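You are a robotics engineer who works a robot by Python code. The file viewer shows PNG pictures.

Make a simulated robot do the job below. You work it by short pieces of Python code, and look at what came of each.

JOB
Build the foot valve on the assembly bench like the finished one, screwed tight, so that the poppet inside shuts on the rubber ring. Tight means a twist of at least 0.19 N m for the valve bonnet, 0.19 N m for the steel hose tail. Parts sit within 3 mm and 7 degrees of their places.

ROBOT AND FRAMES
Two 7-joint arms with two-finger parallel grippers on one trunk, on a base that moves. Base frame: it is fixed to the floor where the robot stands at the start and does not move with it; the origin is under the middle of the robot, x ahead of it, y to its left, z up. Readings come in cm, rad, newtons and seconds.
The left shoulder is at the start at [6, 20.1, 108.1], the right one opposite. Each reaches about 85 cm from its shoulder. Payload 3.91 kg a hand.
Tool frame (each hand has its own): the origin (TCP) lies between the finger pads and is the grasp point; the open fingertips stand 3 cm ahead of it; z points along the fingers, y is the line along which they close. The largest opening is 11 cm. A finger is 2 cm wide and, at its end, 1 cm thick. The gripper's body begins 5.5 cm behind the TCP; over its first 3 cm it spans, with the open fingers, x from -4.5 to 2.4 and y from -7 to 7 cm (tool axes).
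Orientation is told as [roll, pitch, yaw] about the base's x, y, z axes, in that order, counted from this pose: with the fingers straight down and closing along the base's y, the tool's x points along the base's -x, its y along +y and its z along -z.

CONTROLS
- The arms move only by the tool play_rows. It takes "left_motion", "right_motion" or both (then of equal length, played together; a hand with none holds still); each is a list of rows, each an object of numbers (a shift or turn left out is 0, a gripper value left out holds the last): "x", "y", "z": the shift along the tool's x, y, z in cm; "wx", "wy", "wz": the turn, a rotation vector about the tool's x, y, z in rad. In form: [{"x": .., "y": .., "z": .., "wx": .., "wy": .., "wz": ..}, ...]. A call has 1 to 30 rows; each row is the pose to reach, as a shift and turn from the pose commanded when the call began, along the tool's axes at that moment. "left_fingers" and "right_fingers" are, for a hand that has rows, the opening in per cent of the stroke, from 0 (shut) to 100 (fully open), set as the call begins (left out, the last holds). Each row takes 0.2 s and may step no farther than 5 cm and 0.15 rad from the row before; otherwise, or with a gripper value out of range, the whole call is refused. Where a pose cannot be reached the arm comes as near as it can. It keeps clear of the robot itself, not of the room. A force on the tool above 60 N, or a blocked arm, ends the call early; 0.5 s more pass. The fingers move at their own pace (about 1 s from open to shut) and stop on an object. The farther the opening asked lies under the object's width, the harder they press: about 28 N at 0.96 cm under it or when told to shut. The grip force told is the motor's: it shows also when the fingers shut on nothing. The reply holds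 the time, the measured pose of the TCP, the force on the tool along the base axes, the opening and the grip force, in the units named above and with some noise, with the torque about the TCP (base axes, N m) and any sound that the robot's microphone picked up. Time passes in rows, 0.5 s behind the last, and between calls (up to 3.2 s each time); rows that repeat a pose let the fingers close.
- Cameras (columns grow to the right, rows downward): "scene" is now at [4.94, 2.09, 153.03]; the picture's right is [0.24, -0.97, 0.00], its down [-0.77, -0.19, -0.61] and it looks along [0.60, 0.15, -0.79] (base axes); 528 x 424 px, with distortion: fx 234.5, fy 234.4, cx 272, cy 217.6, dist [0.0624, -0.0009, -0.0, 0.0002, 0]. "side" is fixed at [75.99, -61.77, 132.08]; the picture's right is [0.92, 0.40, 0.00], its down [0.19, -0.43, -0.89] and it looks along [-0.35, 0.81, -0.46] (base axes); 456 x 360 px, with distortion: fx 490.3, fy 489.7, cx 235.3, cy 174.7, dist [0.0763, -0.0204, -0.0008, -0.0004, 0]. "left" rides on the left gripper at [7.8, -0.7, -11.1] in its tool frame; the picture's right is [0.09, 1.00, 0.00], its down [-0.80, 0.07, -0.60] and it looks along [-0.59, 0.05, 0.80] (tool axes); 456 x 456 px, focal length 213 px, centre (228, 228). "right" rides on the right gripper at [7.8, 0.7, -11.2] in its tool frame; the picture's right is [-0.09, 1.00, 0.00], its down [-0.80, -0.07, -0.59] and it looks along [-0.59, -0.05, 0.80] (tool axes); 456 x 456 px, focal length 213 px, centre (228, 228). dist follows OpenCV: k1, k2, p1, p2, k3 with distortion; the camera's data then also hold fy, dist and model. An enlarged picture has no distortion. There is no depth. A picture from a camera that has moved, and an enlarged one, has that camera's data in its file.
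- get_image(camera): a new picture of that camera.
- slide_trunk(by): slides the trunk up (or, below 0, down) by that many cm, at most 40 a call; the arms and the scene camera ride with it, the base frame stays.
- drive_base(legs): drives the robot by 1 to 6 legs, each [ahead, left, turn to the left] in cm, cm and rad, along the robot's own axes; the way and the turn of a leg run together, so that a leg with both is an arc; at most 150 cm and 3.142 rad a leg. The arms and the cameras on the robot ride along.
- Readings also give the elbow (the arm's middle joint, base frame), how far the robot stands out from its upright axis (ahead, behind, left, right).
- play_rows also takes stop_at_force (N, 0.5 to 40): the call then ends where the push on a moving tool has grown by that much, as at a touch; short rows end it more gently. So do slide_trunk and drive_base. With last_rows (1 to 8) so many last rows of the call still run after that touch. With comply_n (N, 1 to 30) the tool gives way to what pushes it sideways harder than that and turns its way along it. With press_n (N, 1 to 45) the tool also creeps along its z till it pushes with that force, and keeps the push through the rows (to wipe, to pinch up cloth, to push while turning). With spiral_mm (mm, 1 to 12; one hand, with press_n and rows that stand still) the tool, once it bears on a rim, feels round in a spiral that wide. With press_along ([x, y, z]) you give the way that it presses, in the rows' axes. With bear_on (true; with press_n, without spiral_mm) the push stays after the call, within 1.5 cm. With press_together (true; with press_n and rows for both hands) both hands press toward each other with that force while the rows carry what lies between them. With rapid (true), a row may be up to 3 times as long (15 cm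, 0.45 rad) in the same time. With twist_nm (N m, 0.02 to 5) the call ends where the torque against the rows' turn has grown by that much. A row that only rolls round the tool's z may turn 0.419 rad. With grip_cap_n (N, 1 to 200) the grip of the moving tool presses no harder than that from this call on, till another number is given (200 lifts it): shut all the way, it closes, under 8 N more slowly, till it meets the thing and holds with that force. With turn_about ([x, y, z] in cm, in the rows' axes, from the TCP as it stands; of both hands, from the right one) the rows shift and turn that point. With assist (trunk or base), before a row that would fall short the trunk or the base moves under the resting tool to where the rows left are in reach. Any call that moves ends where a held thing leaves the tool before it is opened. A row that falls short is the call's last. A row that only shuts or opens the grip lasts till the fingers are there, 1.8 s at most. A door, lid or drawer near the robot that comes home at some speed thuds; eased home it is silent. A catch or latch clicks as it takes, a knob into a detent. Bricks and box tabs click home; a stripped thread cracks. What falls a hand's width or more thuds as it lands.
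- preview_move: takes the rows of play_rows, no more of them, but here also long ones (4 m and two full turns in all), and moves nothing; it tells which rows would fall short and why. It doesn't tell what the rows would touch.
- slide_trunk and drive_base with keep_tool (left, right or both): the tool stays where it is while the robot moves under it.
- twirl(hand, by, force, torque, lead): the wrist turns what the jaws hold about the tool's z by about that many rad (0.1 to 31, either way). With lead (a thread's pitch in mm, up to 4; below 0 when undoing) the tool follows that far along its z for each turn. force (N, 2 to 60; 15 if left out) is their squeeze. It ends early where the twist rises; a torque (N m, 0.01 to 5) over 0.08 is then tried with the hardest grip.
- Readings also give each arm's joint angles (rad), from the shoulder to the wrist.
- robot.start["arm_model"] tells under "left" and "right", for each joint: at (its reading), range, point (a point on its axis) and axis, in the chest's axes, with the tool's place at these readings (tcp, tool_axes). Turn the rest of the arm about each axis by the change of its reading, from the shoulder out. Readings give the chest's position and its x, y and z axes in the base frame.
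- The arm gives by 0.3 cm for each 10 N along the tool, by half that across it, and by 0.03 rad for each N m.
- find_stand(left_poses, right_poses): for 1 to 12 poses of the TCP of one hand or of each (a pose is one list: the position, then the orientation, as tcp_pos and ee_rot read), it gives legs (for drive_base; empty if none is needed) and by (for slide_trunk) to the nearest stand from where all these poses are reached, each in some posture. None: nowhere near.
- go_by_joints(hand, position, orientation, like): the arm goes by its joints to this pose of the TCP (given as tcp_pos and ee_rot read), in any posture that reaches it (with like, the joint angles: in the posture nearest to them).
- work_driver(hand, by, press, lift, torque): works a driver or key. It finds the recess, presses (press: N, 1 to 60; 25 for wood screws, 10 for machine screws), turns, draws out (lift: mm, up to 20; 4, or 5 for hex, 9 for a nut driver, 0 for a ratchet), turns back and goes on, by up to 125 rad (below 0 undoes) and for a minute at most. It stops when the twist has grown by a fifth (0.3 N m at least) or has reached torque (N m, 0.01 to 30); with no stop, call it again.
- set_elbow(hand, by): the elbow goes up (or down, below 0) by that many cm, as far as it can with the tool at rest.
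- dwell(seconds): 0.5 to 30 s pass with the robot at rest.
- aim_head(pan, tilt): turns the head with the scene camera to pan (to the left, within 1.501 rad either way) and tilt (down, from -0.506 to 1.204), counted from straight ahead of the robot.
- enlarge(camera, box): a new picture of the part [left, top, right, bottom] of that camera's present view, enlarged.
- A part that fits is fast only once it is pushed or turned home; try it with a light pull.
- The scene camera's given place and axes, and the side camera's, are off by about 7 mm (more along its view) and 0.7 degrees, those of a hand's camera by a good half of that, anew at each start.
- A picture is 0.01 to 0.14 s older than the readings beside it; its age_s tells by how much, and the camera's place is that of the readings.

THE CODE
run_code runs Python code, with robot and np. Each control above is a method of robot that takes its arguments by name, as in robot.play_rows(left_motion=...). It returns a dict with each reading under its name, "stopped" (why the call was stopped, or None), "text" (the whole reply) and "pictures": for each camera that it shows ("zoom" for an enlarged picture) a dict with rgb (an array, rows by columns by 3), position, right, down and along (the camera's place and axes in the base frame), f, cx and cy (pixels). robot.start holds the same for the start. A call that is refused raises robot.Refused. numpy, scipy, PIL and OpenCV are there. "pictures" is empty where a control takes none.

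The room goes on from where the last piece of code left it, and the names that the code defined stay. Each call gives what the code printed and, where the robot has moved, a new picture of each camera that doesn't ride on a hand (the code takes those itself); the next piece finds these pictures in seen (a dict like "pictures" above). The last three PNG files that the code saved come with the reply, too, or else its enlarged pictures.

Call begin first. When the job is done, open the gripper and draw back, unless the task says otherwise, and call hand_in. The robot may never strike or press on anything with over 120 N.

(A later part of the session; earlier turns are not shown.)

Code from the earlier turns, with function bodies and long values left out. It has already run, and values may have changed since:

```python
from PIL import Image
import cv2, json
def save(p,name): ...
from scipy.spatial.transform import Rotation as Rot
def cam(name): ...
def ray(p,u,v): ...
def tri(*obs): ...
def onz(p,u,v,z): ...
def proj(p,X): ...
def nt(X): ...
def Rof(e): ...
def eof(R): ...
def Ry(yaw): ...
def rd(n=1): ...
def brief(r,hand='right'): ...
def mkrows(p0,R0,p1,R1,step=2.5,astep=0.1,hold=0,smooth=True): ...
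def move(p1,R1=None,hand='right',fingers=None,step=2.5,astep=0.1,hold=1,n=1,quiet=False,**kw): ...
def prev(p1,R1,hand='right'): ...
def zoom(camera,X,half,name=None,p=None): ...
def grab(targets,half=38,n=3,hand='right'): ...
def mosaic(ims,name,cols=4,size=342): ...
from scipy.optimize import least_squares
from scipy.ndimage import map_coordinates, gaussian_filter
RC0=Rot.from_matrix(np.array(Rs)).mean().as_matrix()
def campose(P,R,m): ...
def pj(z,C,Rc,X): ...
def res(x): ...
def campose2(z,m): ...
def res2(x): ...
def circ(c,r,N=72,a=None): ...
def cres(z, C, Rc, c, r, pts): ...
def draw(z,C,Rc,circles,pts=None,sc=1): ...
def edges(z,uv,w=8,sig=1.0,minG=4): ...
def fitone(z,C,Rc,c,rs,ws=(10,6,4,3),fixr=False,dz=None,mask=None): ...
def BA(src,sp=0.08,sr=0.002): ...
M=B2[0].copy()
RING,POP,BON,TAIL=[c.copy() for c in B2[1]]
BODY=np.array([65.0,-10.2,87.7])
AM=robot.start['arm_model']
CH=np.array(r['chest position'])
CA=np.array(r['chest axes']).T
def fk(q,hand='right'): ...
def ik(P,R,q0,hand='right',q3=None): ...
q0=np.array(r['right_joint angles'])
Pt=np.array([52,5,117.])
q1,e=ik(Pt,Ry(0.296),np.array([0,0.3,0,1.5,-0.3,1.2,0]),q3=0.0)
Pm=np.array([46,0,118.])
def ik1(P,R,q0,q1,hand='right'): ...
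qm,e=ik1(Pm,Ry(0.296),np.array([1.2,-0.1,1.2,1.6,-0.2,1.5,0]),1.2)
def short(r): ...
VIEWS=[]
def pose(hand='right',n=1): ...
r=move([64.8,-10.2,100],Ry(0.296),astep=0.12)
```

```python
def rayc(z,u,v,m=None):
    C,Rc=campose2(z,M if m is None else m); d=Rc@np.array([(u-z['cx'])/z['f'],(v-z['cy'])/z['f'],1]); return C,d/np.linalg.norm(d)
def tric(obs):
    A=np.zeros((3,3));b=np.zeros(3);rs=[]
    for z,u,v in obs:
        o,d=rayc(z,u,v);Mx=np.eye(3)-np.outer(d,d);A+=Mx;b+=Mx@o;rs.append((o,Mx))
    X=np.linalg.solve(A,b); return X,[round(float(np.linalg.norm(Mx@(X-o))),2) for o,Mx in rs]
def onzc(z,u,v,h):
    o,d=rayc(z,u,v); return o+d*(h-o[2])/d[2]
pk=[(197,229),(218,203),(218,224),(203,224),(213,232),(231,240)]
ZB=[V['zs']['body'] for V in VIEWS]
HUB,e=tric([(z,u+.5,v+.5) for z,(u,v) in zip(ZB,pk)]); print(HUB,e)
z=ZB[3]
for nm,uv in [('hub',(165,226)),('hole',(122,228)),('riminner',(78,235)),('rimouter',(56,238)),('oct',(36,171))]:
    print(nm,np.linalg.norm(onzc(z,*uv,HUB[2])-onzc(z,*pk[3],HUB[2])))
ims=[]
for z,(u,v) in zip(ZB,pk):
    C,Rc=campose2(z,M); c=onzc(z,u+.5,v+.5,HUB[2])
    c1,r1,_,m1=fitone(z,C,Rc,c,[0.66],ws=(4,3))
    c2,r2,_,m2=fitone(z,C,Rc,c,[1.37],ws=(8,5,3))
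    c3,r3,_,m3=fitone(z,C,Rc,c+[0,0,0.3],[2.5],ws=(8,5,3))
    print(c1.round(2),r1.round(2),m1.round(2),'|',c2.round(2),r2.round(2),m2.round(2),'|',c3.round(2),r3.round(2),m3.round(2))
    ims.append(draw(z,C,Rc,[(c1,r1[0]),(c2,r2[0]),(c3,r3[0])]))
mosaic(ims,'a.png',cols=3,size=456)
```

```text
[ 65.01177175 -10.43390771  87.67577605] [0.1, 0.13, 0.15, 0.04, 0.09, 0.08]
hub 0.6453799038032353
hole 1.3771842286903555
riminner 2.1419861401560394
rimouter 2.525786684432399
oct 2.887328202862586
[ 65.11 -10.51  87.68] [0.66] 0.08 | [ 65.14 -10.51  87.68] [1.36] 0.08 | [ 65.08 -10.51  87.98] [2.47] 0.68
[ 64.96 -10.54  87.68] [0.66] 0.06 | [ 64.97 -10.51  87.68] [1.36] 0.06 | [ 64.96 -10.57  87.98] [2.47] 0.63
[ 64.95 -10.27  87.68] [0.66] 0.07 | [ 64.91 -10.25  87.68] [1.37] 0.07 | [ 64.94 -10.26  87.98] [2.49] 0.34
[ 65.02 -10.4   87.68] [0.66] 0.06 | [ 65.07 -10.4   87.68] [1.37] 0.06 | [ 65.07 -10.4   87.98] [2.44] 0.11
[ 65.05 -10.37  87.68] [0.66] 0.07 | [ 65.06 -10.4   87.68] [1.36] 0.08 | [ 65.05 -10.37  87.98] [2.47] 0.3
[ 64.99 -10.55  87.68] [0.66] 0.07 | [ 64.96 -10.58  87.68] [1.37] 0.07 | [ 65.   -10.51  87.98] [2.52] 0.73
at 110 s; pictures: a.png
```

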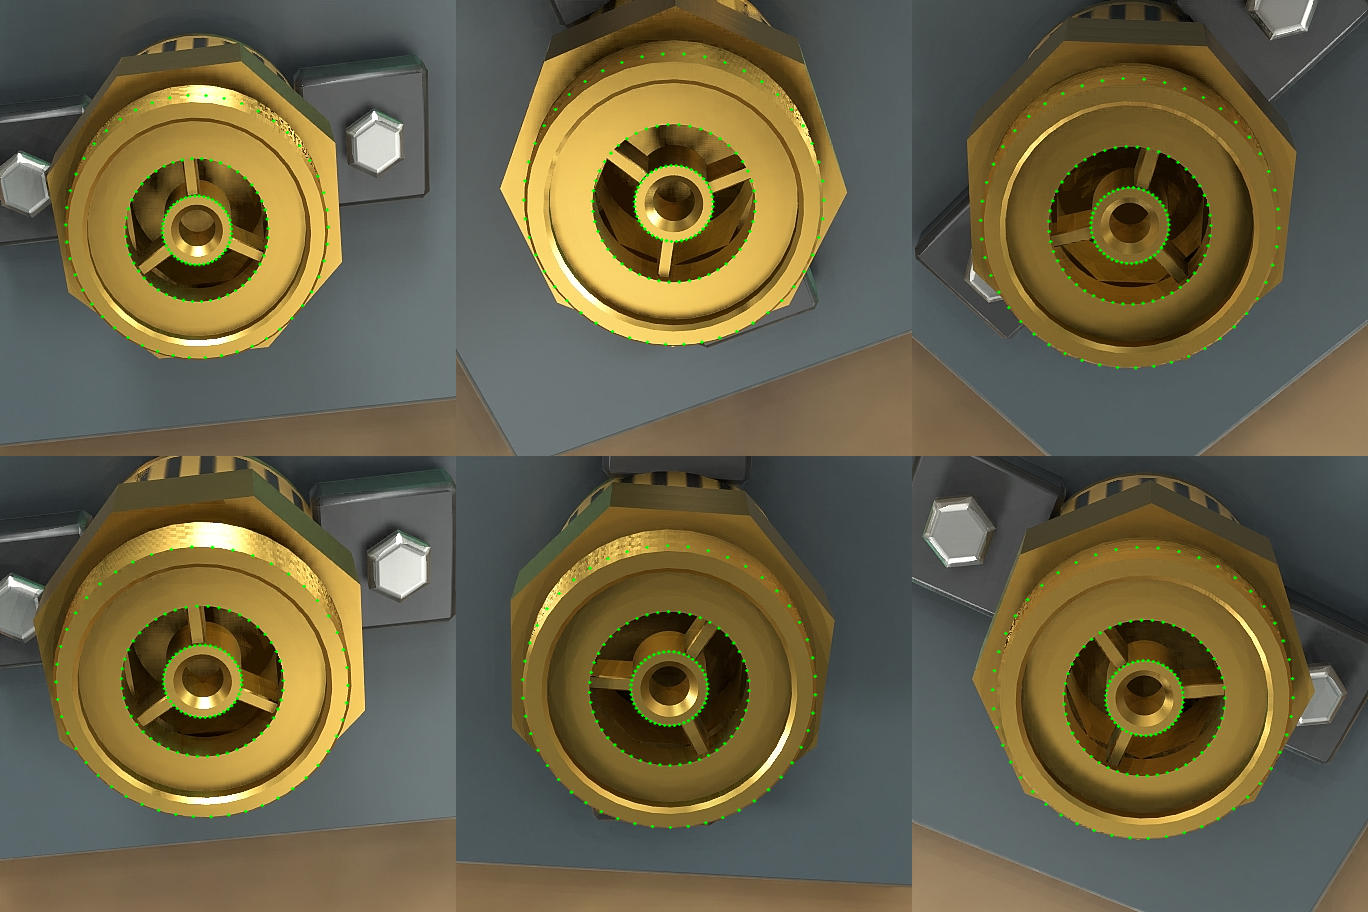

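```python
TT=np.array([7.82,0.71,-11.17])
BODY=np.array([65.01,-10.43,87.8])
def toolpose(z):
    Rc=np.stack([z['right'],z['down'],z['along']],1); U,_,Vt=np.linalg.svd(Rc); Rt=U@Vt@RC0.T
    return np.array(z['position'])-Rt@TT, Rt
def look(X,rs,half=None,name=None,ws=(14,8,5,3),dz=None,fixr=False,rad=None):
    p=cam('right'); dist=np.linalg.norm(X-p['position'])
    if half is None: half=max(38,int(213*((rad or max(rs))+1.2)/dist*1.1))
    z=zoom('right',X,half,None,p); C,Rc=campose2(z,M)
    c,r_,E,m=fitone(z,C,Rc,X,rs,ws=ws,dz=dz,fixr=fixr)
    P,R=toolpose(z); ct=R.T@(c-P)
    print('world',c.round(2),'r',np.round(r_,3),'res',m.round(2),'| tool',ct.round(2),'dxy',(c-P)[:2].round(2),'| camTCP',P.round(2),eof(R).round(3))
    if name: Image.fromarray(draw(z,C,Rc,[(c+[0,0,0 if dz is None else dz[i]],a) for i,a in enumerate(r_)])).save(name)
    return c,P,R,z
def rel(dw,Rtarget=None,hand='right',fingers=None,step=1.0,astep=0.1,hold=1,quiet=False,**kw):
    p0,R0=pose(hand); return move(p0+np.array(dw,float),Rtarget,hand,fingers,step,astep,hold,quiet=quiet,**kw)
Y0=0.296
r=move([56,15,103],Ry(Y0),fingers=52)
r=move([RING[0],RING[1],100],Ry(Y0))
r=move([RING[0],RING[1],89],Ry(Y0),step=1.5); print(r['right_joint angles'],r['right_elbow'])
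RING[2]=82.05
c,P,R,z=look(RING,[1.35,2.0],name='a.png')
save(cam('right'),'b.png')
zs=zoom('side',RING+[0,0,2],30,'c.png')
```

```text
stop: None | pos [55.87, 14.92, 103.02] rot [0.0, 0.0, 0.295] F [0.0, -0.5, 0.4] None T [0.01, -0.02, -0.01] w 5.73 g 0.1
    ["right joints allow a turn about the tool's z of: [3.665, -3.84]"]
stop: None | pos [51.26, 36.49, 100.16] rot [0.0, 0.0, 0.295] F [0.7, 0.8, 0.0] None T [0.0, 0.0, 0.0] w 5.73 g 0.1
    ["right joints allow a turn about the tool's z of: [2.967, -4.189]"]
stop: None | pos [51.47, 36.41, 88.89] rot [-0.001, 0.0, 0.294] F [-0.5, -0.2, 0.6] None T [0.0, 0.03, 0.01] w 5.73 g 0.0
    ["right joints allow a turn about the tool's z of: [2.967, -4.189]"]
[-0.606, 1.112, -0.101, 1.304, -0.258, 0.93, 0.726] [38.29, 14.7, 128.22]
world [51.37 36.38 82.05] r [1.352 1.989] res 0.3 | tool [0.09 0.13 6.77] dxy [-0.13  0.1 ] | camTCP [51.5  36.29 88.82] [-0.001  0.     0.295]
at 118 s; pictures: scene, side, a.png, b.png, c.png
```

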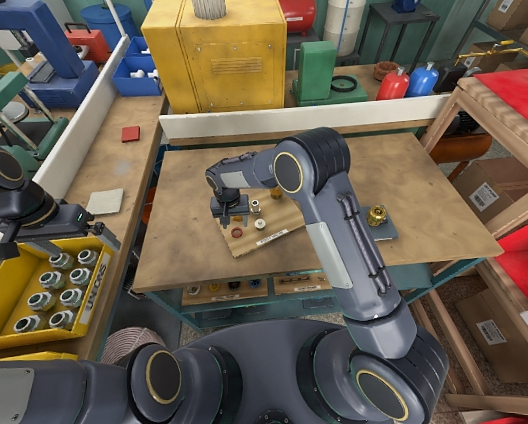

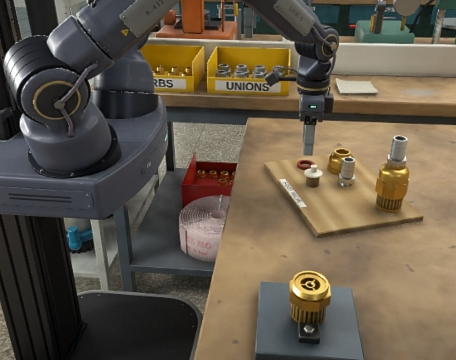

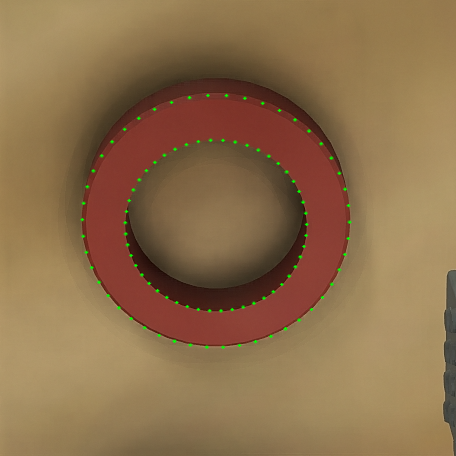

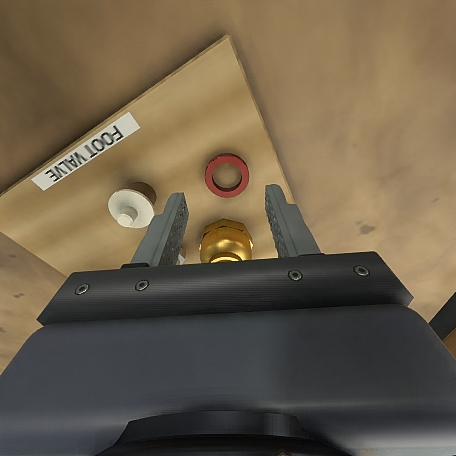

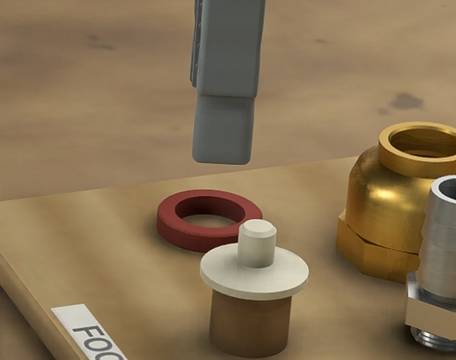

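```python
for h in (81.2,81.3,81.4,81.5): print(h,np.linalg.norm(onzc(z,217,289.5,h)[:2]-c[:2]).round(3))
RING=c.copy()
r=rel([c[0]-P[0],c[1]-P[1],-3.4],Ry(Y0))
c,P,R,z=look(RING,[1.35,2.0],name='a.png')
r=rel([c[0]-P[0],c[1]-P[1],-1.5],Ry(Y0),step=0.1,stop_at_force=2.5)
c,P,R,z=look(RING,[1.35,2.0],name='b.png',rad=3)
zs=zoom('side',RING+[0,0,1],30,'c.png')
```

```text
81.2 1.402
81.3 1.353
81.4 1.304
81.5 1.255
stop: None | pos [51.48, 36.58, 85.51] rot [-0.001, 0.0, 0.295] F [0.6, 0.4, 0.6] None T [0.0, 0.0, -0.06] w 5.73 g 0.0
    ["right joints allow a turn about the tool's z of: [2.967, -4.189]"]
world [51.37 36.22 82.05] r [1.342 1.969] res 0.33 | tool [ 0.09 -0.02  3.26] dxy [-0.08 -0.05] | camTCP [51.45 36.26 85.31] [-0.002 -0.     0.295]
stop: stopped in row 17 (right hand): the force on the tool changed by as much as was asked; the commanded pose now lies on the row's line, as far along as the tool got | pos [51.27, 36.44, 84.28] rot [-0.001, 0.0, 0.295] F [-0.2, 0.7, 0.4] None T [-0.01, 0.01, -0.03] w 5.73 g 0.0
    ["right joints allow a turn about the tool's z of: [2.967, -4.189]", "stopped in row 17 (right hand): the force on the tool changed by as much as was asked; the commanded pose now lies on the row's line, as far along as the tool got"]
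world [51.36 36.34 82.05] r [1.342 1.976] res 0.33 | tool [-0.09 -0.06  2.01] dxy [ 0.1  -0.03] | camTCP [51.26 36.37 84.06] [0.001 0.001 0.295]
at 125 s; pictures: scene, side, a.png, b.png, c.png
```

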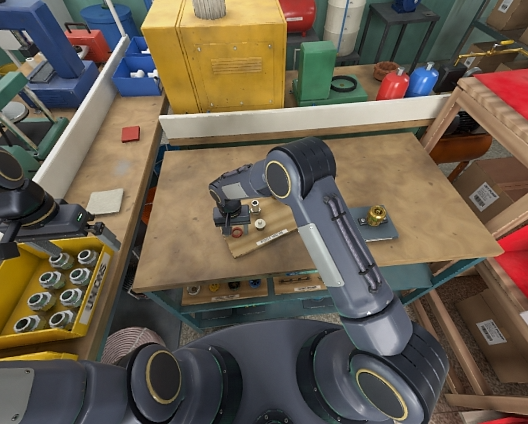

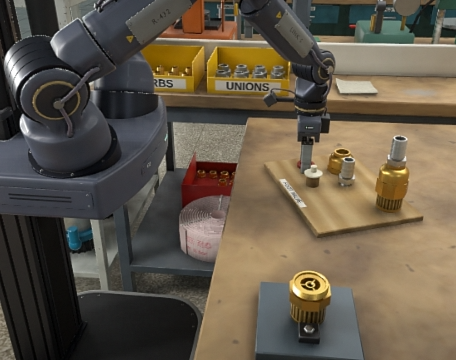

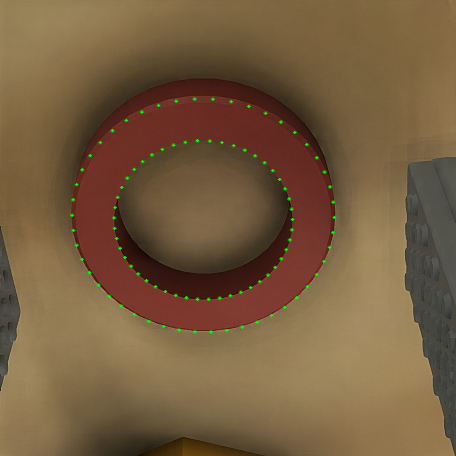

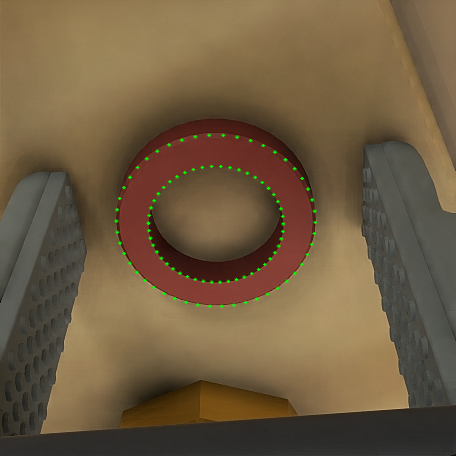

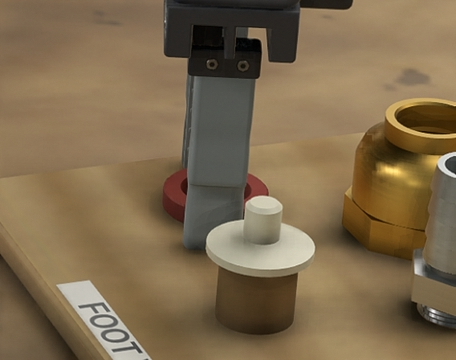

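```python
def hold_rows(n): return [dict(x=0.,y=0.,z=0.)]*n
def fingers(pct,n=5,hand='right',**kw):
    r=robot.play_rows(**{hand+'_motion':hold_rows(n),hand+'_fingers':pct},**kw); brief(r,hand); return r
def tmove(x=0,y=0,z=0,wx=0,wy=0,wz=0,n=3,hold=1,hand='right',**kw):
    rows=[dict(x=float(x*s),y=float(y*s),z=float(z*s),wx=float(wx*s),wy=float(wy*s),wz=float(wz*s)) for s in list(np.arange(1,n+1)/n)+[1]*hold]
    r=robot.play_rows(**{hand+'_motion':rows},**kw); brief(r,hand); return r
r=tmove(x=-0.1,y=-0.05,z=-0.3)
r=fingers(0,n=8,grip_cap_n=12)
c,P,R,z=look(RING,[1.35,2.0],name='a.png',rad=3)
```

```text
stop: None | pos [51.36, 36.49, 84.52] rot [-0.001, 0.0, 0.295] F [-0.5, 0.8, 1.0] None T [0.01, 0.0, -0.01] w 5.73 g 0.1
    ["right joints allow a turn about the tool's z of: [2.967, -4.189]"]
stop: None | pos [51.35, 36.44, 84.52] rot [-0.001, 0.0, 0.295] F [-0.2, 1.1, -0.7] [-0.02, 0.01, 0.03] T [0.01, -0.04, -0.01] w 3.82 g 10.1
    ["right joints allow a turn about the tool's z of: [2.967, -4.189]"]
world [51.36 36.43 82.05] r [1.363 1.986] res 0.21 | tool [-0.11  0.01  2.4 ] dxy [0.1  0.05] | camTCP [51.26 36.38 84.45] [ 0.002 -0.001  0.296]
at 129 s; pictures: scene, side, a.png
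```

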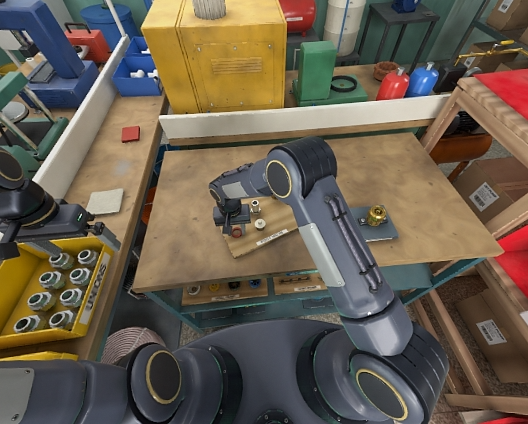

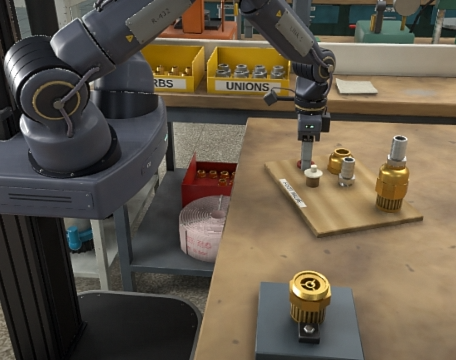

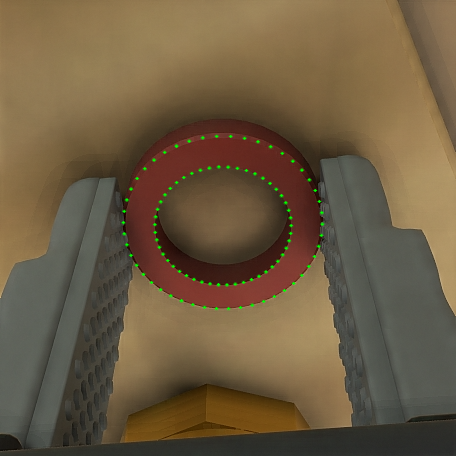

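```python
def camtool(m=None):
    m=M if m is None else m
    return TT+m[:3], RC0@Rot.from_rotvec(m[3:]).as_matrix()
def circ3(c,nrm,r,N=72):
    nrm=nrm/np.linalg.norm(nrm); u=np.cross([0,1,0],nrm); u/=np.linalg.norm(u); v=np.cross(nrm,u); a=np.arange(N)*2*np.pi/N
    return c+r*(np.cos(a)[:,None]*u+np.sin(a)[:,None]*v)
def cres3(z,C,Rc,c,nrm,r,pts):
    d=np.c_[(pts[:,0]+0.5-z['cx'])/z['f'],(pts[:,1]+0.5-z['cy'])/z['f'],np.ones(len(pts))]@Rc.T
    s=((c-C)@nrm)/(d@nrm); X=C+d*s[:,None]
    return (np.linalg.norm(X-c,axis=1)-r)*z['f']/s
def fit3(z,c,circles,tilt=(0,0),ws=(10,6,4,3),free_tilt=True,name=None,masks=None,sig=1.0):
    # in tool frame; circles: (dz along tool z, radius)
    C,Rc=camtool(); x=np.r_[c,tilt].astype(float); t0=np.array(tilt,float)
    def nr(x): n=np.array([x[3],x[4],1.]); return n/np.linalg.norm(n)
    for w in ws:
        E=[]
        for i,(d,r) in enumerate(circles):
            e,ok=edges(z,pj(z,C,Rc,circ3(x[:3]+d*nr(x),nr(x),r))-0.5,w,sig)
            if masks and masks[i] is not None: ok&=masks[i](np.arange(72)*5.)
            E.append(e[ok])
        def f(x): return np.concatenate([cres3(z,C,Rc,x[:3]+d*nr(x),nr(x),r,e) for (d,r),e in zip(circles,E)]+[(x[3:]-t0)*(0.01 if free_tilt else 0)])
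        if free_tilt:
            s=least_squares(f,x,loss='cauchy',f_scale=0.4); x=s.x
        else:
            s=least_squares(lambda y:f(np.r_[y,t0]),x[:3],loss='cauchy',f_scale=0.4); x[:3]=s.x
    im=np.ascontiguousarray(z['rgb']).astype(np.uint8).copy()
    for d,r in circles:
        for u,v in pj(z,C,Rc,circ3(x[:3]+d*nr(x),nr(x),r,48)): cv2.circle(im,(int((u-.5)*16),int((v-.5)*16)),16,(0,255,0),-1,cv2.LINE_AA,4)
    if name: Image.fromarray(im).save(name)
    print('tool c',x[:3].round(3),'tilt',x[3:].round(3),'res',np.median(abs(s.fun)).round(2),'n',[len(e) for e in E])
    return x,im
def zt(ct,half,name=None):
    C,Rc=camtool(); u,v=pj(dict(f=213.1,cx=228,cy=228),C,Rc,np.array(ct,float))
    z=robot.enlarge(camera='right',box=[int(round(u-half)),int(round(v-half)),int(round(u+half)),int(round(v+half))])['pictures']['zoom']
    if name: save(z,name)
    return z
r=tmove(z=-4,n=5)
z=zt([0,0,2.5],42)
x,_=fit3(z,[-0.11,0,2.35],[(0,1.35)],name='a.png')
x,_=fit3(z,[-0.11,0,2.35],[(0,1.35)],free_tilt=False)
zs=zoom('side',RING+[0,0,4],30,'c.png')
```

```text
stop: None | pos [51.36, 36.52, 88.41] rot [-0.001, 0.0, 0.295] F [-0.5, -0.1, 0.1] None T [-0.01, 0.04, 0.0] w 3.82 g 10.8
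    ["right joints allow a turn about the tool's z of: [2.967, -4.189]"]
tool c [-0.041  0.017  2.279] tilt [-0.006 -0.   ] res 0.06 n [71]
tool c [-0.028  0.018  2.255] tilt [0. 0.] res 0.14 n [72]
at 131 s; pictures: scene, side, a.png, c.png
```

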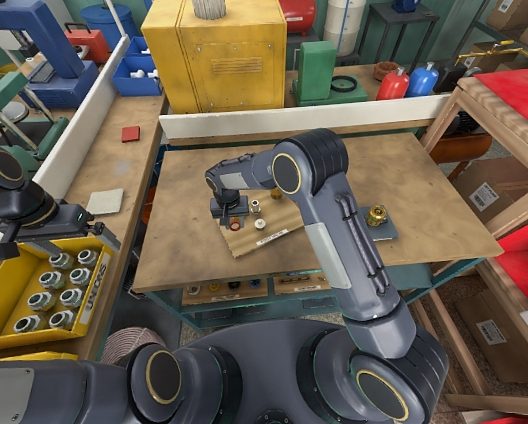

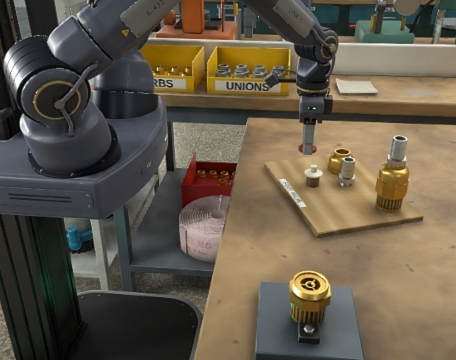

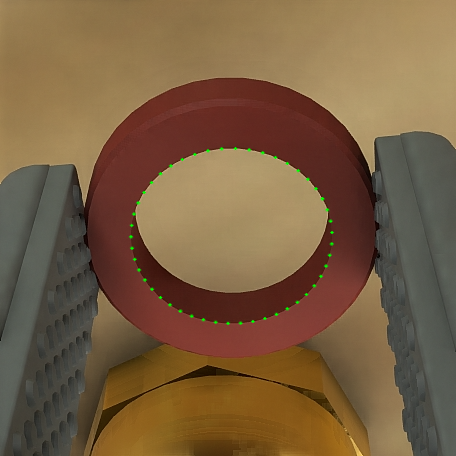

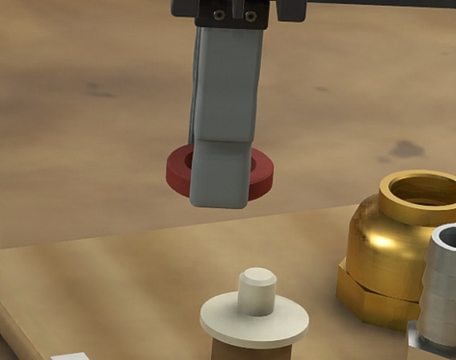

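```python
RT=np.array([-0.05,0.017,2.3])
r=move([RING[0],RING[1],101],Ry(Y0))
r=move([56,12,102],Ry(Y0))
r=move([BODY[0],BODY[1],98],Ry(Y0))
c,P,R,z=look(np.array([65.01,-10.43,87.68]),[0.66],name='a.png',rad=2.6,ws=(10,6,4,3))
r=rel([c[0]-P[0],c[1]-P[1],91.7-P[2]],Ry(Y0),step=0.8)
z=zt([0,0,3.3],48,'b.png')
zs=zoom('side',BODY+[0,0,1],32,'c.png')
```

```text
stop: None | pos [51.41, 36.27, 101.0] rot [-0.001, 0.0, 0.295] F [0.1, 0.5, 0.0] None T [0.02, -0.02, 0.02] w 3.82 g 10.6
    ["right joints allow a turn about the tool's z of: [2.967, -4.014]"]
stop: None | pos [56.04, 11.9, 102.04] rot [0.001, 0.0, 0.295] F [-0.6, -0.8, -0.4] None T [-0.03, -0.03, 0.04] w 3.82 g 11.0
    ["right joints allow a turn about the tool's z of: [3.84, -3.665]"]
stop: None | pos [65.11, -10.38, 97.89] rot [0.001, 0.0, 0.295] F [0.0, -0.3, -0.3] None T [0.03, 0.01, 0.0] w 3.82 g 9.9
    ["right joints allow a turn about the tool's z of: [4.014, -2.967]"]
world [ 64.94 -10.4   87.68] r [0.661] res 0.07 | tool [ 0.05  0.07 10.29] dxy [-0.06  0.06] | camTCP [ 65.01 -10.45  97.97] [ 0.    -0.001  0.294]
stop: None | pos [65.15, -10.23, 91.65] rot [0.001, 0.0, 0.295] F [-0.5, 0.2, -0.3] None T [0.02, 0.0, -0.02] w 3.82 g 10.1
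    ["right joints allow a turn about the tool's z of: [4.189, -3.142]"]
at 143 s; pictures: scene, side, a.png, b.png, c.png
```

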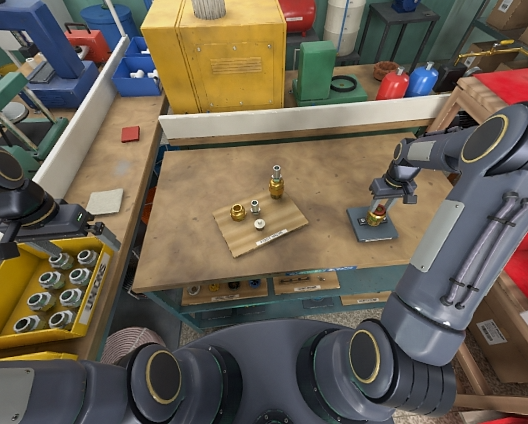

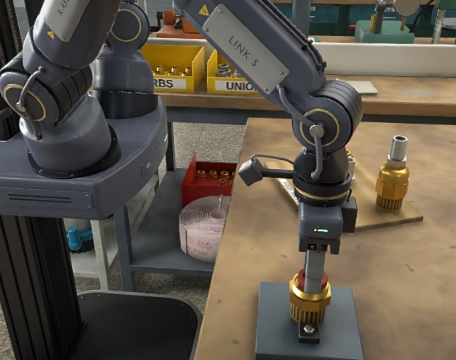

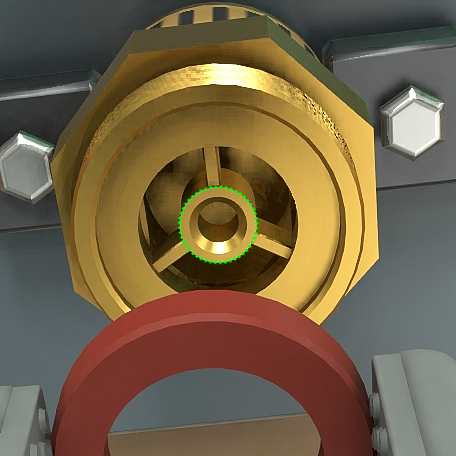

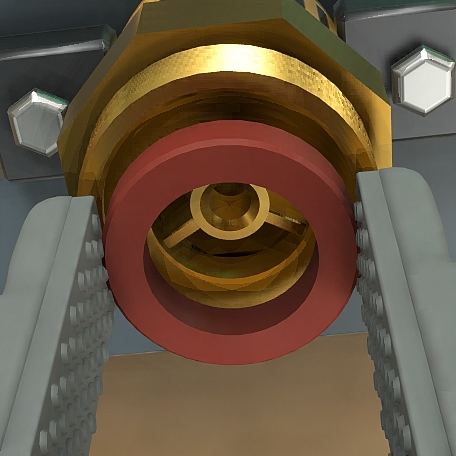

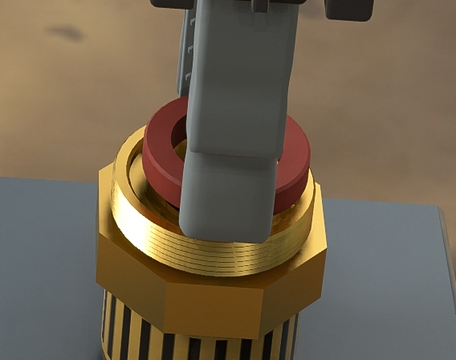

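```python
ZH=z
# collect edges in the six free views
BO=[]
for zz,(u,v) in zip(ZB,pk):
    C,Rc=campose2(zz,M); c=onzc(zz,u+.5,v+.5,87.68)
    c1,r1,E1,_=fitone(zz,C,Rc,c,[0.66],ws=(4,3))
    c2,r2,E2,_=fitone(zz,C,Rc,c1+[0,0,0.11],[1.36],ws=(4,3))
    E3=edges(zz,pj(zz,C,Rc,circ(c1+[0,0,0.42],2.41))-0.5,3); E4=edges(zz,pj(zz,C,Rc,circ(c1+[0,0,0.42],2.13))-0.5,2.5)
    BO.append((zz,C,Rc,[E1[0],E2[0],E3[0][E3[1]],E4[0][E4[1]]]))
def f(x):
    c=x[:3]; dz=[0,x[3],x[4],x[4]]; rs=x[5:9]; dv=x[9:].reshape(-1,3); out=[]
    for (zz,C,Rc,E),d in zip(BO,dv):
        for e,h,r_ in zip(E,dz,rs):
            q=cres(zz,C+d,Rc,c+[0,0,h],r_,e); out.append(np.sign(q)*np.sqrt(np.log1p((q/0.3)**2))*0.5)
    return np.concatenate(out+[dv.ravel()/0.07])
s=least_squares(f,np.r_[65.01,-10.43,87.68,0.11,0.42,0.66,1.36,2.41,2.13,np.zeros(18)],x_scale='jac'); print(s.x[:9].round(3)); print(s.x[9:].reshape(-1,3).round(2))
bx=s.x.copy()
ims=[draw(zz,C+d,Rc,[(bx[:3]+[0,0,h],r_) for h,r_ in zip([0,bx[3],bx[4],bx[4]],bx[5:9])]) for (zz,C,Rc,E),d in zip(BO,bx[9:].reshape(-1,3))]
mosaic(ims,'a.png',cols=3,size=456)
```

```text
[ 65.014 -10.436  87.758   0.098   0.405   0.655   1.355   2.403   2.141]
[[-0.08  0.08  0.03]
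 [ 0.05  0.1   0.11]
 [ 0.02 -0.15 -0.06]
 [ 0.05 -0.02 -0.05]
 [-0.03 -0.09  0.03]
 [-0.01  0.08 -0.06]]
at 143 s; pictures: a.png
```

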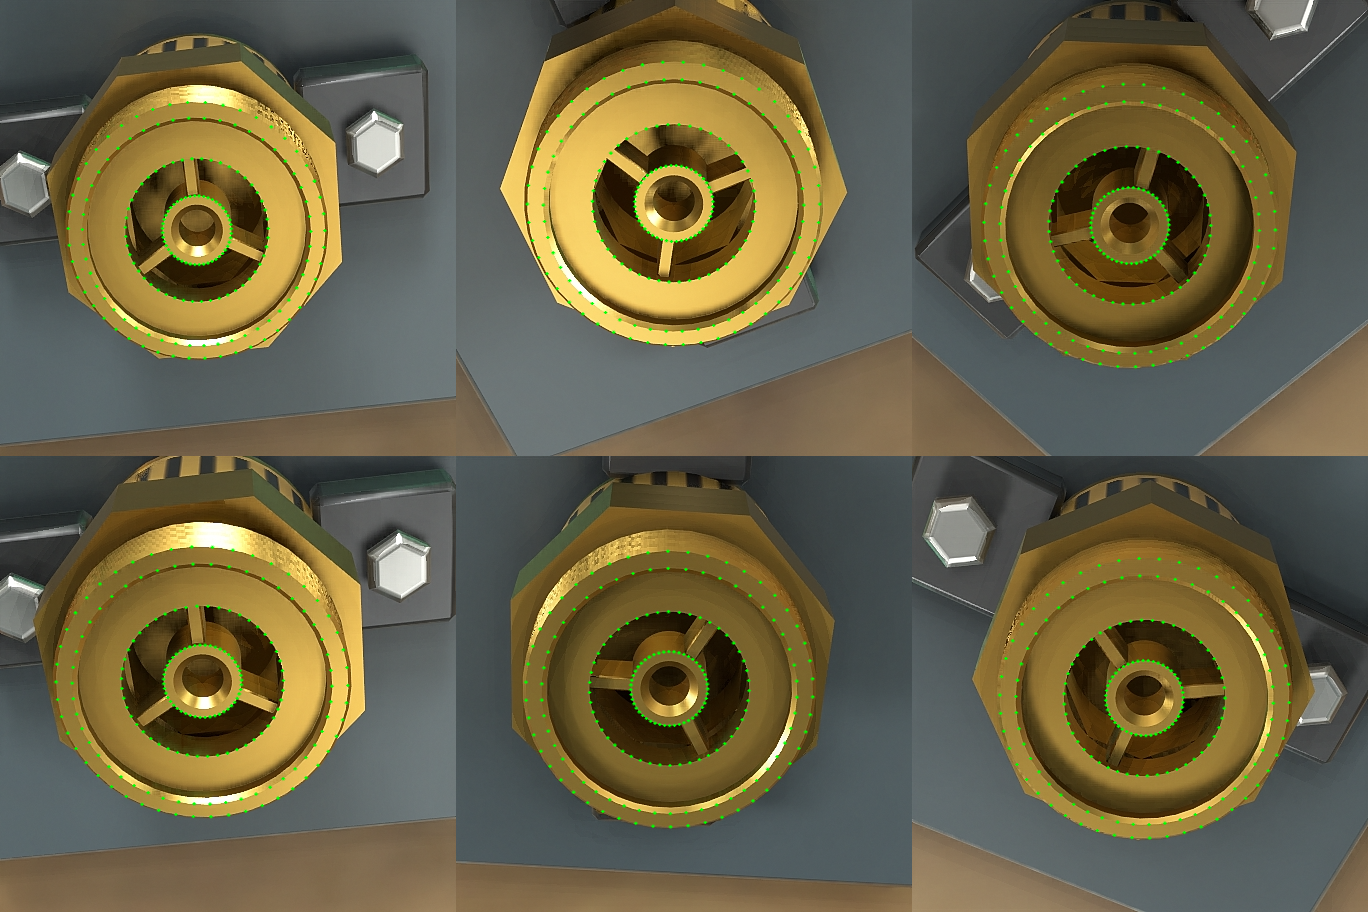

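```python
BODY=np.array([65.014,-10.436,87.76])
BM=[(0,0.655),(-0.098,1.355),(-0.405,2.403),(-0.405,2.141)]
def fit3(z,c,circles,tilt=(0,0),ws=(10,6,4,3),free_tilt=True,name=None,masks=None,sig=1.0,vis=None,zprior=None,quiet=False,minG=4):
    C,Rc=camtool(); x=np.r_[c,tilt].astype(float); t0=np.array(tilt,float)
    def nr(x): n=np.array([x[3],x[4],1.]); return n/np.linalg.norm(n)
    for w in ws:
        E=[]
        for i,(d,r) in enumerate(circles):
            uv=pj(z,C,Rc,circ3(x[:3]+d*nr(x),nr(x),r,120))-0.5
            e,ok=edges(z,uv,w,sig,minG)
            if masks and masks[i] is not None: ok&=masks[i](np.arange(120)*3.)
            if vis is not None:
                ii=np.clip(np.round(uv).astype(int),0,455); ok&=vis[ii[:,1],ii[:,0]]
            E.append(e[ok])
        def f(x): return np.concatenate([cres3(z,C,Rc,x[:3]+d*nr(x),nr(x),r,e) for (d,r),e in zip(circles,E)]+[(x[3:]-t0)*(0.01 if free_tilt else 0)]+([] if zprior is None else [np.ones(20)*(x[2]-zprior[0])/zprior[1]*0.1]))
        if free_tilt:
            s=least_squares(f,x,loss='cauchy',f_scale=0.4); x=s.x
        else:
            s=least_squares(lambda y:f(np.r_[y,t0]),x[:3],loss='cauchy',f_scale=0.4); x[:3]=s.x
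    im=np.ascontiguousarray(z['rgb']).astype(np.uint8).copy()
    for d,r in circles:
        for u,v in pj(z,C,Rc,circ3(x[:3]+d*nr(x),nr(x),r,48)): cv2.circle(im,(int((u-.5)*16),int((v-.5)*16)),16,(0,255,0),-1,cv2.LINE_AA,4)
    if name: Image.fromarray(im).save(name)
    if not quiet: print('tool c',x[:3].round(3),'tilt',x[3:].round(3),'res',np.median(abs(s.fun)).round(2),'n',[len(e) for e in E])
    return x,im
def brassvis(z,er=4):
    im=gaussian_filter(z['rgb'].astype(float),(1,1,0)); r,g,b=im[...,0],im[...,1],im[...,2]
    red=(r>1.7*g)&(b>0.75*g)&(r>30)
    grey=(b>0.85*r)&(r<235)
    bad=cv2.morphologyEx((red|grey).astype(np.uint8),cv2.MORPH_OPEN,np.ones((5,5),np.uint8))
    return cv2.dilate(bad,np.ones((2*er+1,2*er+1),np.uint8))==0
def bodyfit(z,name=None,model=BM,vis=None,ws=(8,5,3,2),masks=None):
    P,R=toolpose(z); c0=R.T@(BODY-P); dn=R.T@np.array([0,0,-1.]); 
    x,im=fit3(z,c0,model,tilt=dn[:2]/dn[2],free_tilt=False,vis=brassvis(z) if vis is None else vis,name=name,ws=ws,masks=masks,minG=2.5)
    print('  pose-predicted',c0.round(2)); return x,im
xb,im=bodyfit(ZH,'a.png')
xr,im=fit3(ZH,RT,[(0,1.35)],name='b.png',ws=(4,3))
```

```text
tool c [0.148 0.008 3.816] tilt [-0.001 -0.003] res 0.1 n [72, 48, 47, 48]
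  pose-predicted [0.1  0.06 3.85]
tool c [-0.048  0.017  2.286] tilt [-0.005 -0.001] res 0.08 n [120]
at 143 s; pictures: a.png, b.png
```

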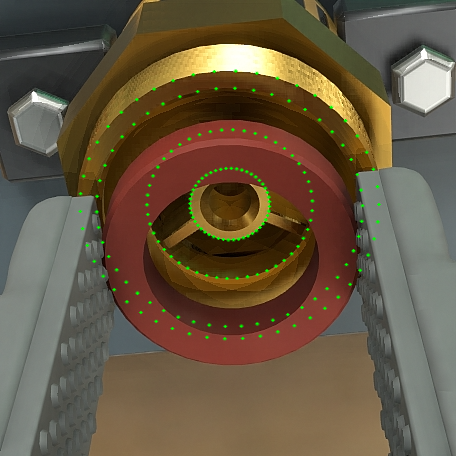

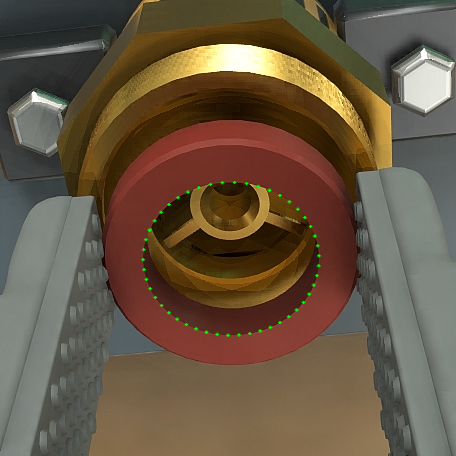

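```python
r=tmove(x=0.19,y=-0.01,z=0.15,n=2)
z=zt([0,0,3.3],48)
xb,im=bodyfit(z,'a.png'); xr,im=fit3(z,RT,[(0,1.35)],ws=(4,3))
print('offset',(xb-xr)[:3].round(3))
```

```text
stop: None | pos [64.9, -10.31, 91.49] rot [0.001, 0.0, 0.295] F [0.2, -0.2, -0.7] None T [-0.02, 0.04, -0.02] w 3.82 g 9.8
    ["right joints allow a turn about the tool's z of: [4.189, -3.142]"]
tool c [-0.079 -0.035  3.634] tilt [ 0.001 -0.001] res 0.11 n [116, 47, 45, 45]
  pose-predicted [-0.18 -0.02  3.67]
tool c [-0.05   0.017  2.289] tilt [-0.005 -0.001] res 0.08 n [119]
offset [-0.03  -0.052  1.345]
at 144 s; pictures: scene, side, a.png
```

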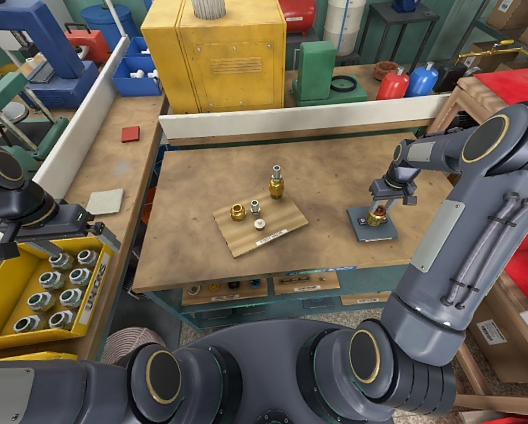

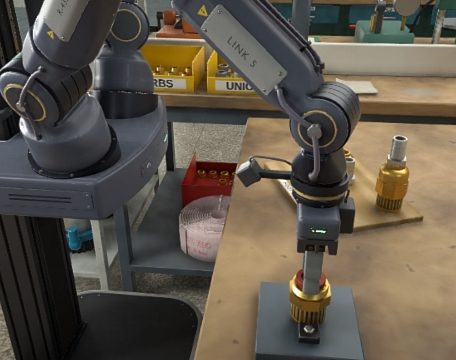

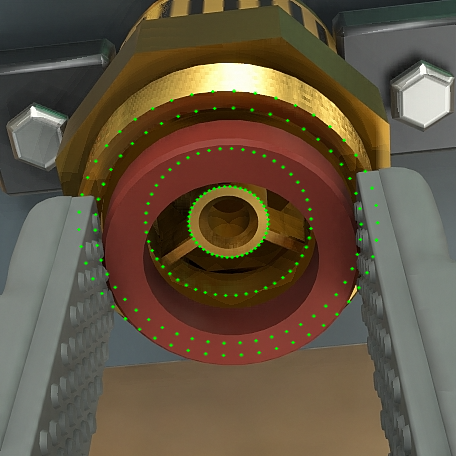

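```python
r=tmove(x=-0.02,y=-0.04,z=0.7,n=10,stop_at_force=3)
z=zt([0,0,3.3],48)
xb,im=bodyfit(z,'a.png'); xr,im=fit3(z,RT,[(0,1.35)],ws=(4,3))
print('offset',(xb-xr)[:3].round(3))
zs=zoom('side',BODY+[0,0,1],32,'c.png')
```

```text
stop: stopped in row 8 (right hand): the force on the tool changed by as much as was asked; the commanded pose now lies on the row's line, as far along as the tool got | pos [64.97, -10.3, 91.27] rot [0.001, 0.0, 0.295] F [-0.6, 0.1, 0.1] None T [0.0, 0.02, 0.01] w 3.82 g 10.1
    ["right joints allow a turn about the tool's z of: [4.189, -3.142]", "stopped in row 8 (right hand): the force on the tool changed by as much as was asked; the commanded pose now lies on the row's line, as far along as the tool got"]
tool c [-0.096 -0.027  3.334] tilt [ 0.001 -0.001] res 0.11 n [120, 22, 41, 33]
  pose-predicted [-0.15 -0.05  3.33]
tool c [-0.05   0.017  2.289] tilt [-0.005 -0.   ] res 0.1 n [120]
offset [-0.046 -0.044  1.045]
at 146 s; pictures: scene, side, a.png, c.png
```

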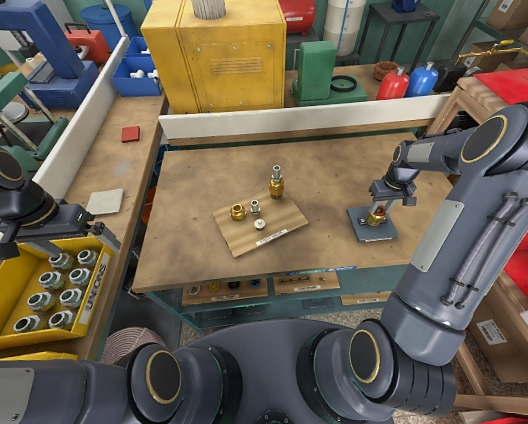

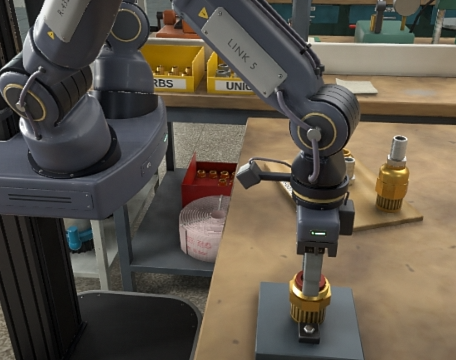

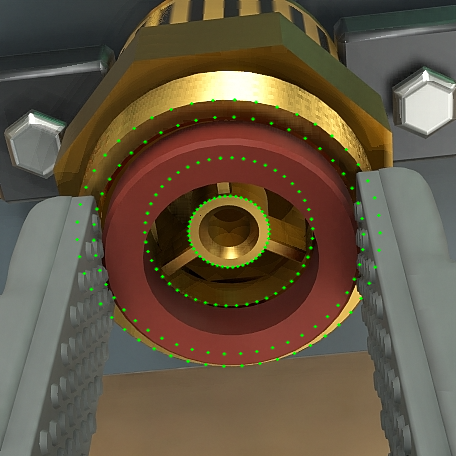

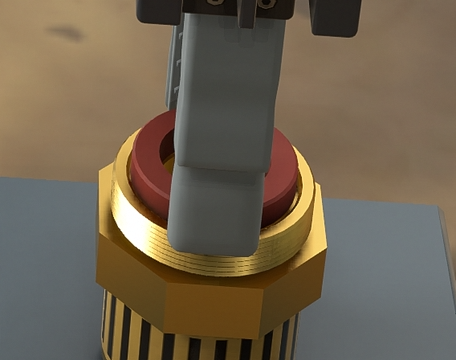

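```python
r=tmove(x=-0.03,y=-0.03,z=-0.03,n=1,hold=1)
r=fingers(46,n=5)
z=zt([0,0,3.3],48)
xb,im=bodyfit(z); xr,im=fit3(z,xb[:3]-[0,0,0.85],[(0,1.35)],ws=(8,5,3),name='a.png')
print('offset',(xb-xr)[:3].round(3))
r=tmove(z=-4,n=6)
z=zt([0,0,7],40)
xb,im=bodyfit(z); xr,im=fit3(z,xb[:3]-[0,0,0.85],[(0,1.35)],ws=(8,5,3),name='b.png')
print('offset',(xb-xr)[:3].round(3))
zs=zoom('side',BODY+[0,0,1],30,'c.png')
```

```text
stop: None | pos [64.98, -10.31, 91.28] rot [0.001, 0.0, 0.295] F [0.7, -0.5, -0.2] None T [-0.02, -0.01, -0.01] w 3.82 g 10.7
    ["right joints allow a turn about the tool's z of: [4.189, -3.142]"]
stop: None | pos [64.98, -10.31, 91.31] rot [0.002, 0.002, 0.304] F [0.1, -0.8, 0.0] [-0.01, 0.03, -0.18] T [0.0, 0.02, -0.03] w 5.06 g 0.2
    ["right joints allow a turn about the tool's z of: [4.189, -3.142]"]
tool c [-0.102 -0.022  3.391] tilt [-0.001 -0.001] res 0.12 n [119, 6, 81, 54]
  pose-predicted [-0.23 -0.03  3.56]
tool c [-0.05   0.021  2.423] tilt [-0.001 -0.002] res 0.07 n [120]
offset [-0.052 -0.044  0.967]
stop: None | pos [64.85, -10.32, 95.26] rot [0.002, 0.002, 0.304] F [0.2, 0.0, 0.2] None T [0.01, 0.0, -0.05] w 5.06 g 0.1
    ["right joints allow a turn about the tool's z of: [4.189, -2.967]"]
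tool c [-0.088 -0.012  7.471] tilt [ 0.001 -0.002] res 0.11 n [115, 3, 72, 59]
  pose-predicted [-0.13 -0.04  7.39]
tool c [-0.044  0.03   6.503] tilt [-0.003 -0.002] res 0.08 n [120]
offset [-0.044 -0.042  0.968]
at 150 s; pictures: scene, side, a.png, b.png, c.png
```

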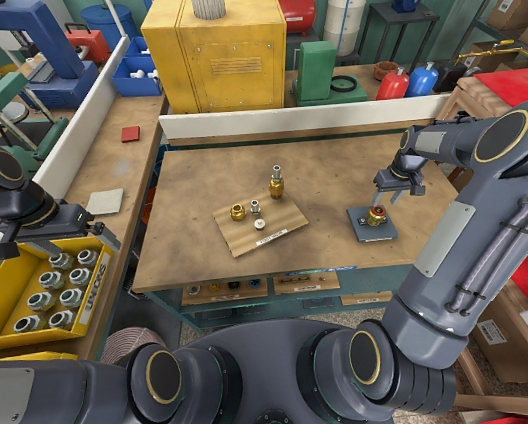

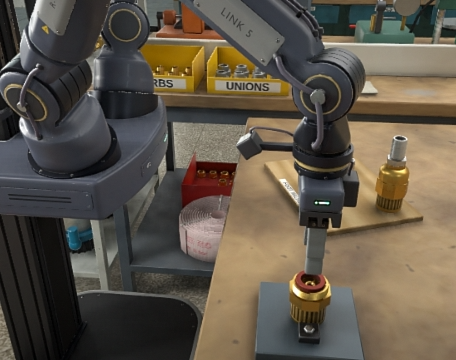

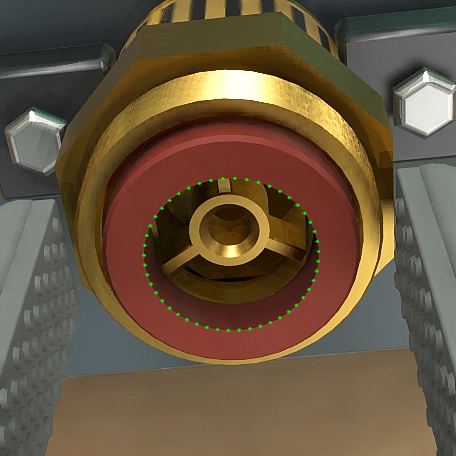

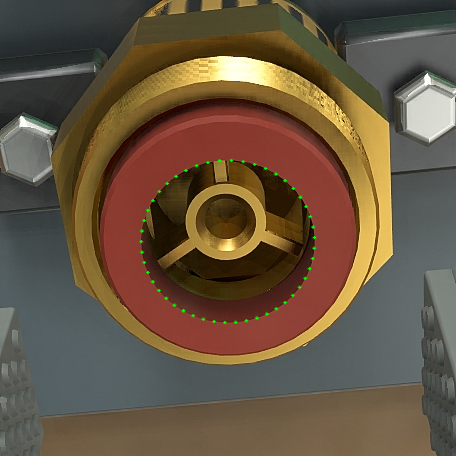

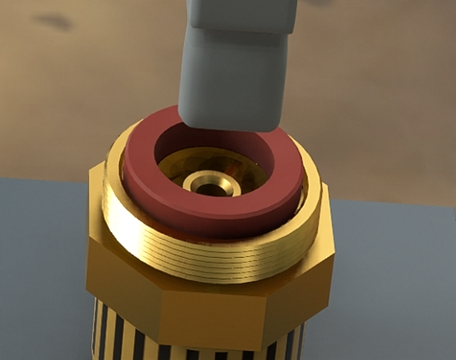

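```python
def thick(z,x,r=1.35,rng=(0.5,1.1),amin=140,amax=220):
    C,Rc=camtool(); im=gaussian_filter(z['rgb'].astype(float),(1,1,0)); n=np.array([x[3],x[4],1.]); out=[]
    hs=np.arange(*rng,0.005)
    for h in hs:
        uv=pj(z,C,Rc,circ3(x[:3]+h*n,n,r,360))[amin:amax]-0.5
        out.append([map_coordinates(im[...,c],[uv[:,1],uv[:,0]],order=1).mean() for c in range(3)])
    out=np.array(out); g=np.linalg.norm(np.gradient(out,axis=0),axis=1); return hs[g.argmax()]
print('thickness now',thick(z,xr))
x0_,_=fit3(ZH,RT,[(0,1.35)],ws=(4,3)); print('held',thick(ZH,x0_))
print('ring top above seat',(xb-xr)[2]-0.098)
```

```text
thickness now 0.8000000000000003
tool c [-0.048  0.017  2.286] tilt [-0.005 -0.001] res 0.08 n [120]
held 0.7950000000000003
ring top above seat 0.8700978277251429
at 150 s; pictures: none, as the robot has not moved
```

```python
r=move([BODY[0],BODY[1],101],Ry(Y0),fingers=30)
r=move([54,14,102],Ry(Y0))
r=move([POP[0],POP[1],99],Ry(Y0))
r=move([POP[0],POP[1],90.5],Ry(Y0),step=1.5)
z=zt([0,0,6.3],38); P,R=toolpose(z)
xp,im=fit3(z,R.T@(POP-P),[(0,1.905)],name='a.png',ws=(8,5,3,2))
print('world',(P+R@xp[:3]).round(2),'camTCP',P.round(2))
zs=zoom('side',POP+[0,0,1],30,'c.png'); save(cam('right'),'b.png')
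```

```text
stop: None | pos [64.99, -10.51, 100.95] rot [0.002, -0.003, 0.293] F [0.1, -0.3, 0.7] None T [0.01, -0.03, 0.0] w 3.43 g 0.1
    ["right joints allow a turn about the tool's z of: [4.014, -2.967]"]
stop: None | pos [53.89, 14.06, 101.89] rot [-0.001, -0.003, 0.294] F [0.6, 0.1, 0.4] None T [0.01, 0.04, -0.03] w 3.35 g 0.0
    ["right joints allow a turn about the tool's z of: [3.665, -3.84]"]
stop: None | pos [55.21, 28.67, 99.13] rot [-0.003, 0.002, 0.294] F [0.3, 0.4, -0.2] None T [0.01, -0.01, -0.02] w 3.35 g 0.1
    ["right joints allow a turn about the tool's z of: [3.142, -4.014]"]
stop: None | pos [55.02, 28.48, 90.49] rot [-0.003, 0.002, 0.294] F [0.8, -0.7, 0.1] None T [0.01, -0.04, 0.01] w 3.35 g 0.0
    ["right joints allow a turn about the tool's z of: [3.142, -4.014]"]
tool c [-0.034  0.191  6.201] tilt [-0.067 -0.001] res 0.26 n [120]
world [55.08 28.44 84.15] camTCP [55.1  28.28 90.35]
at 159 s; pictures: scene, side, a.png, c.png, b.png
```

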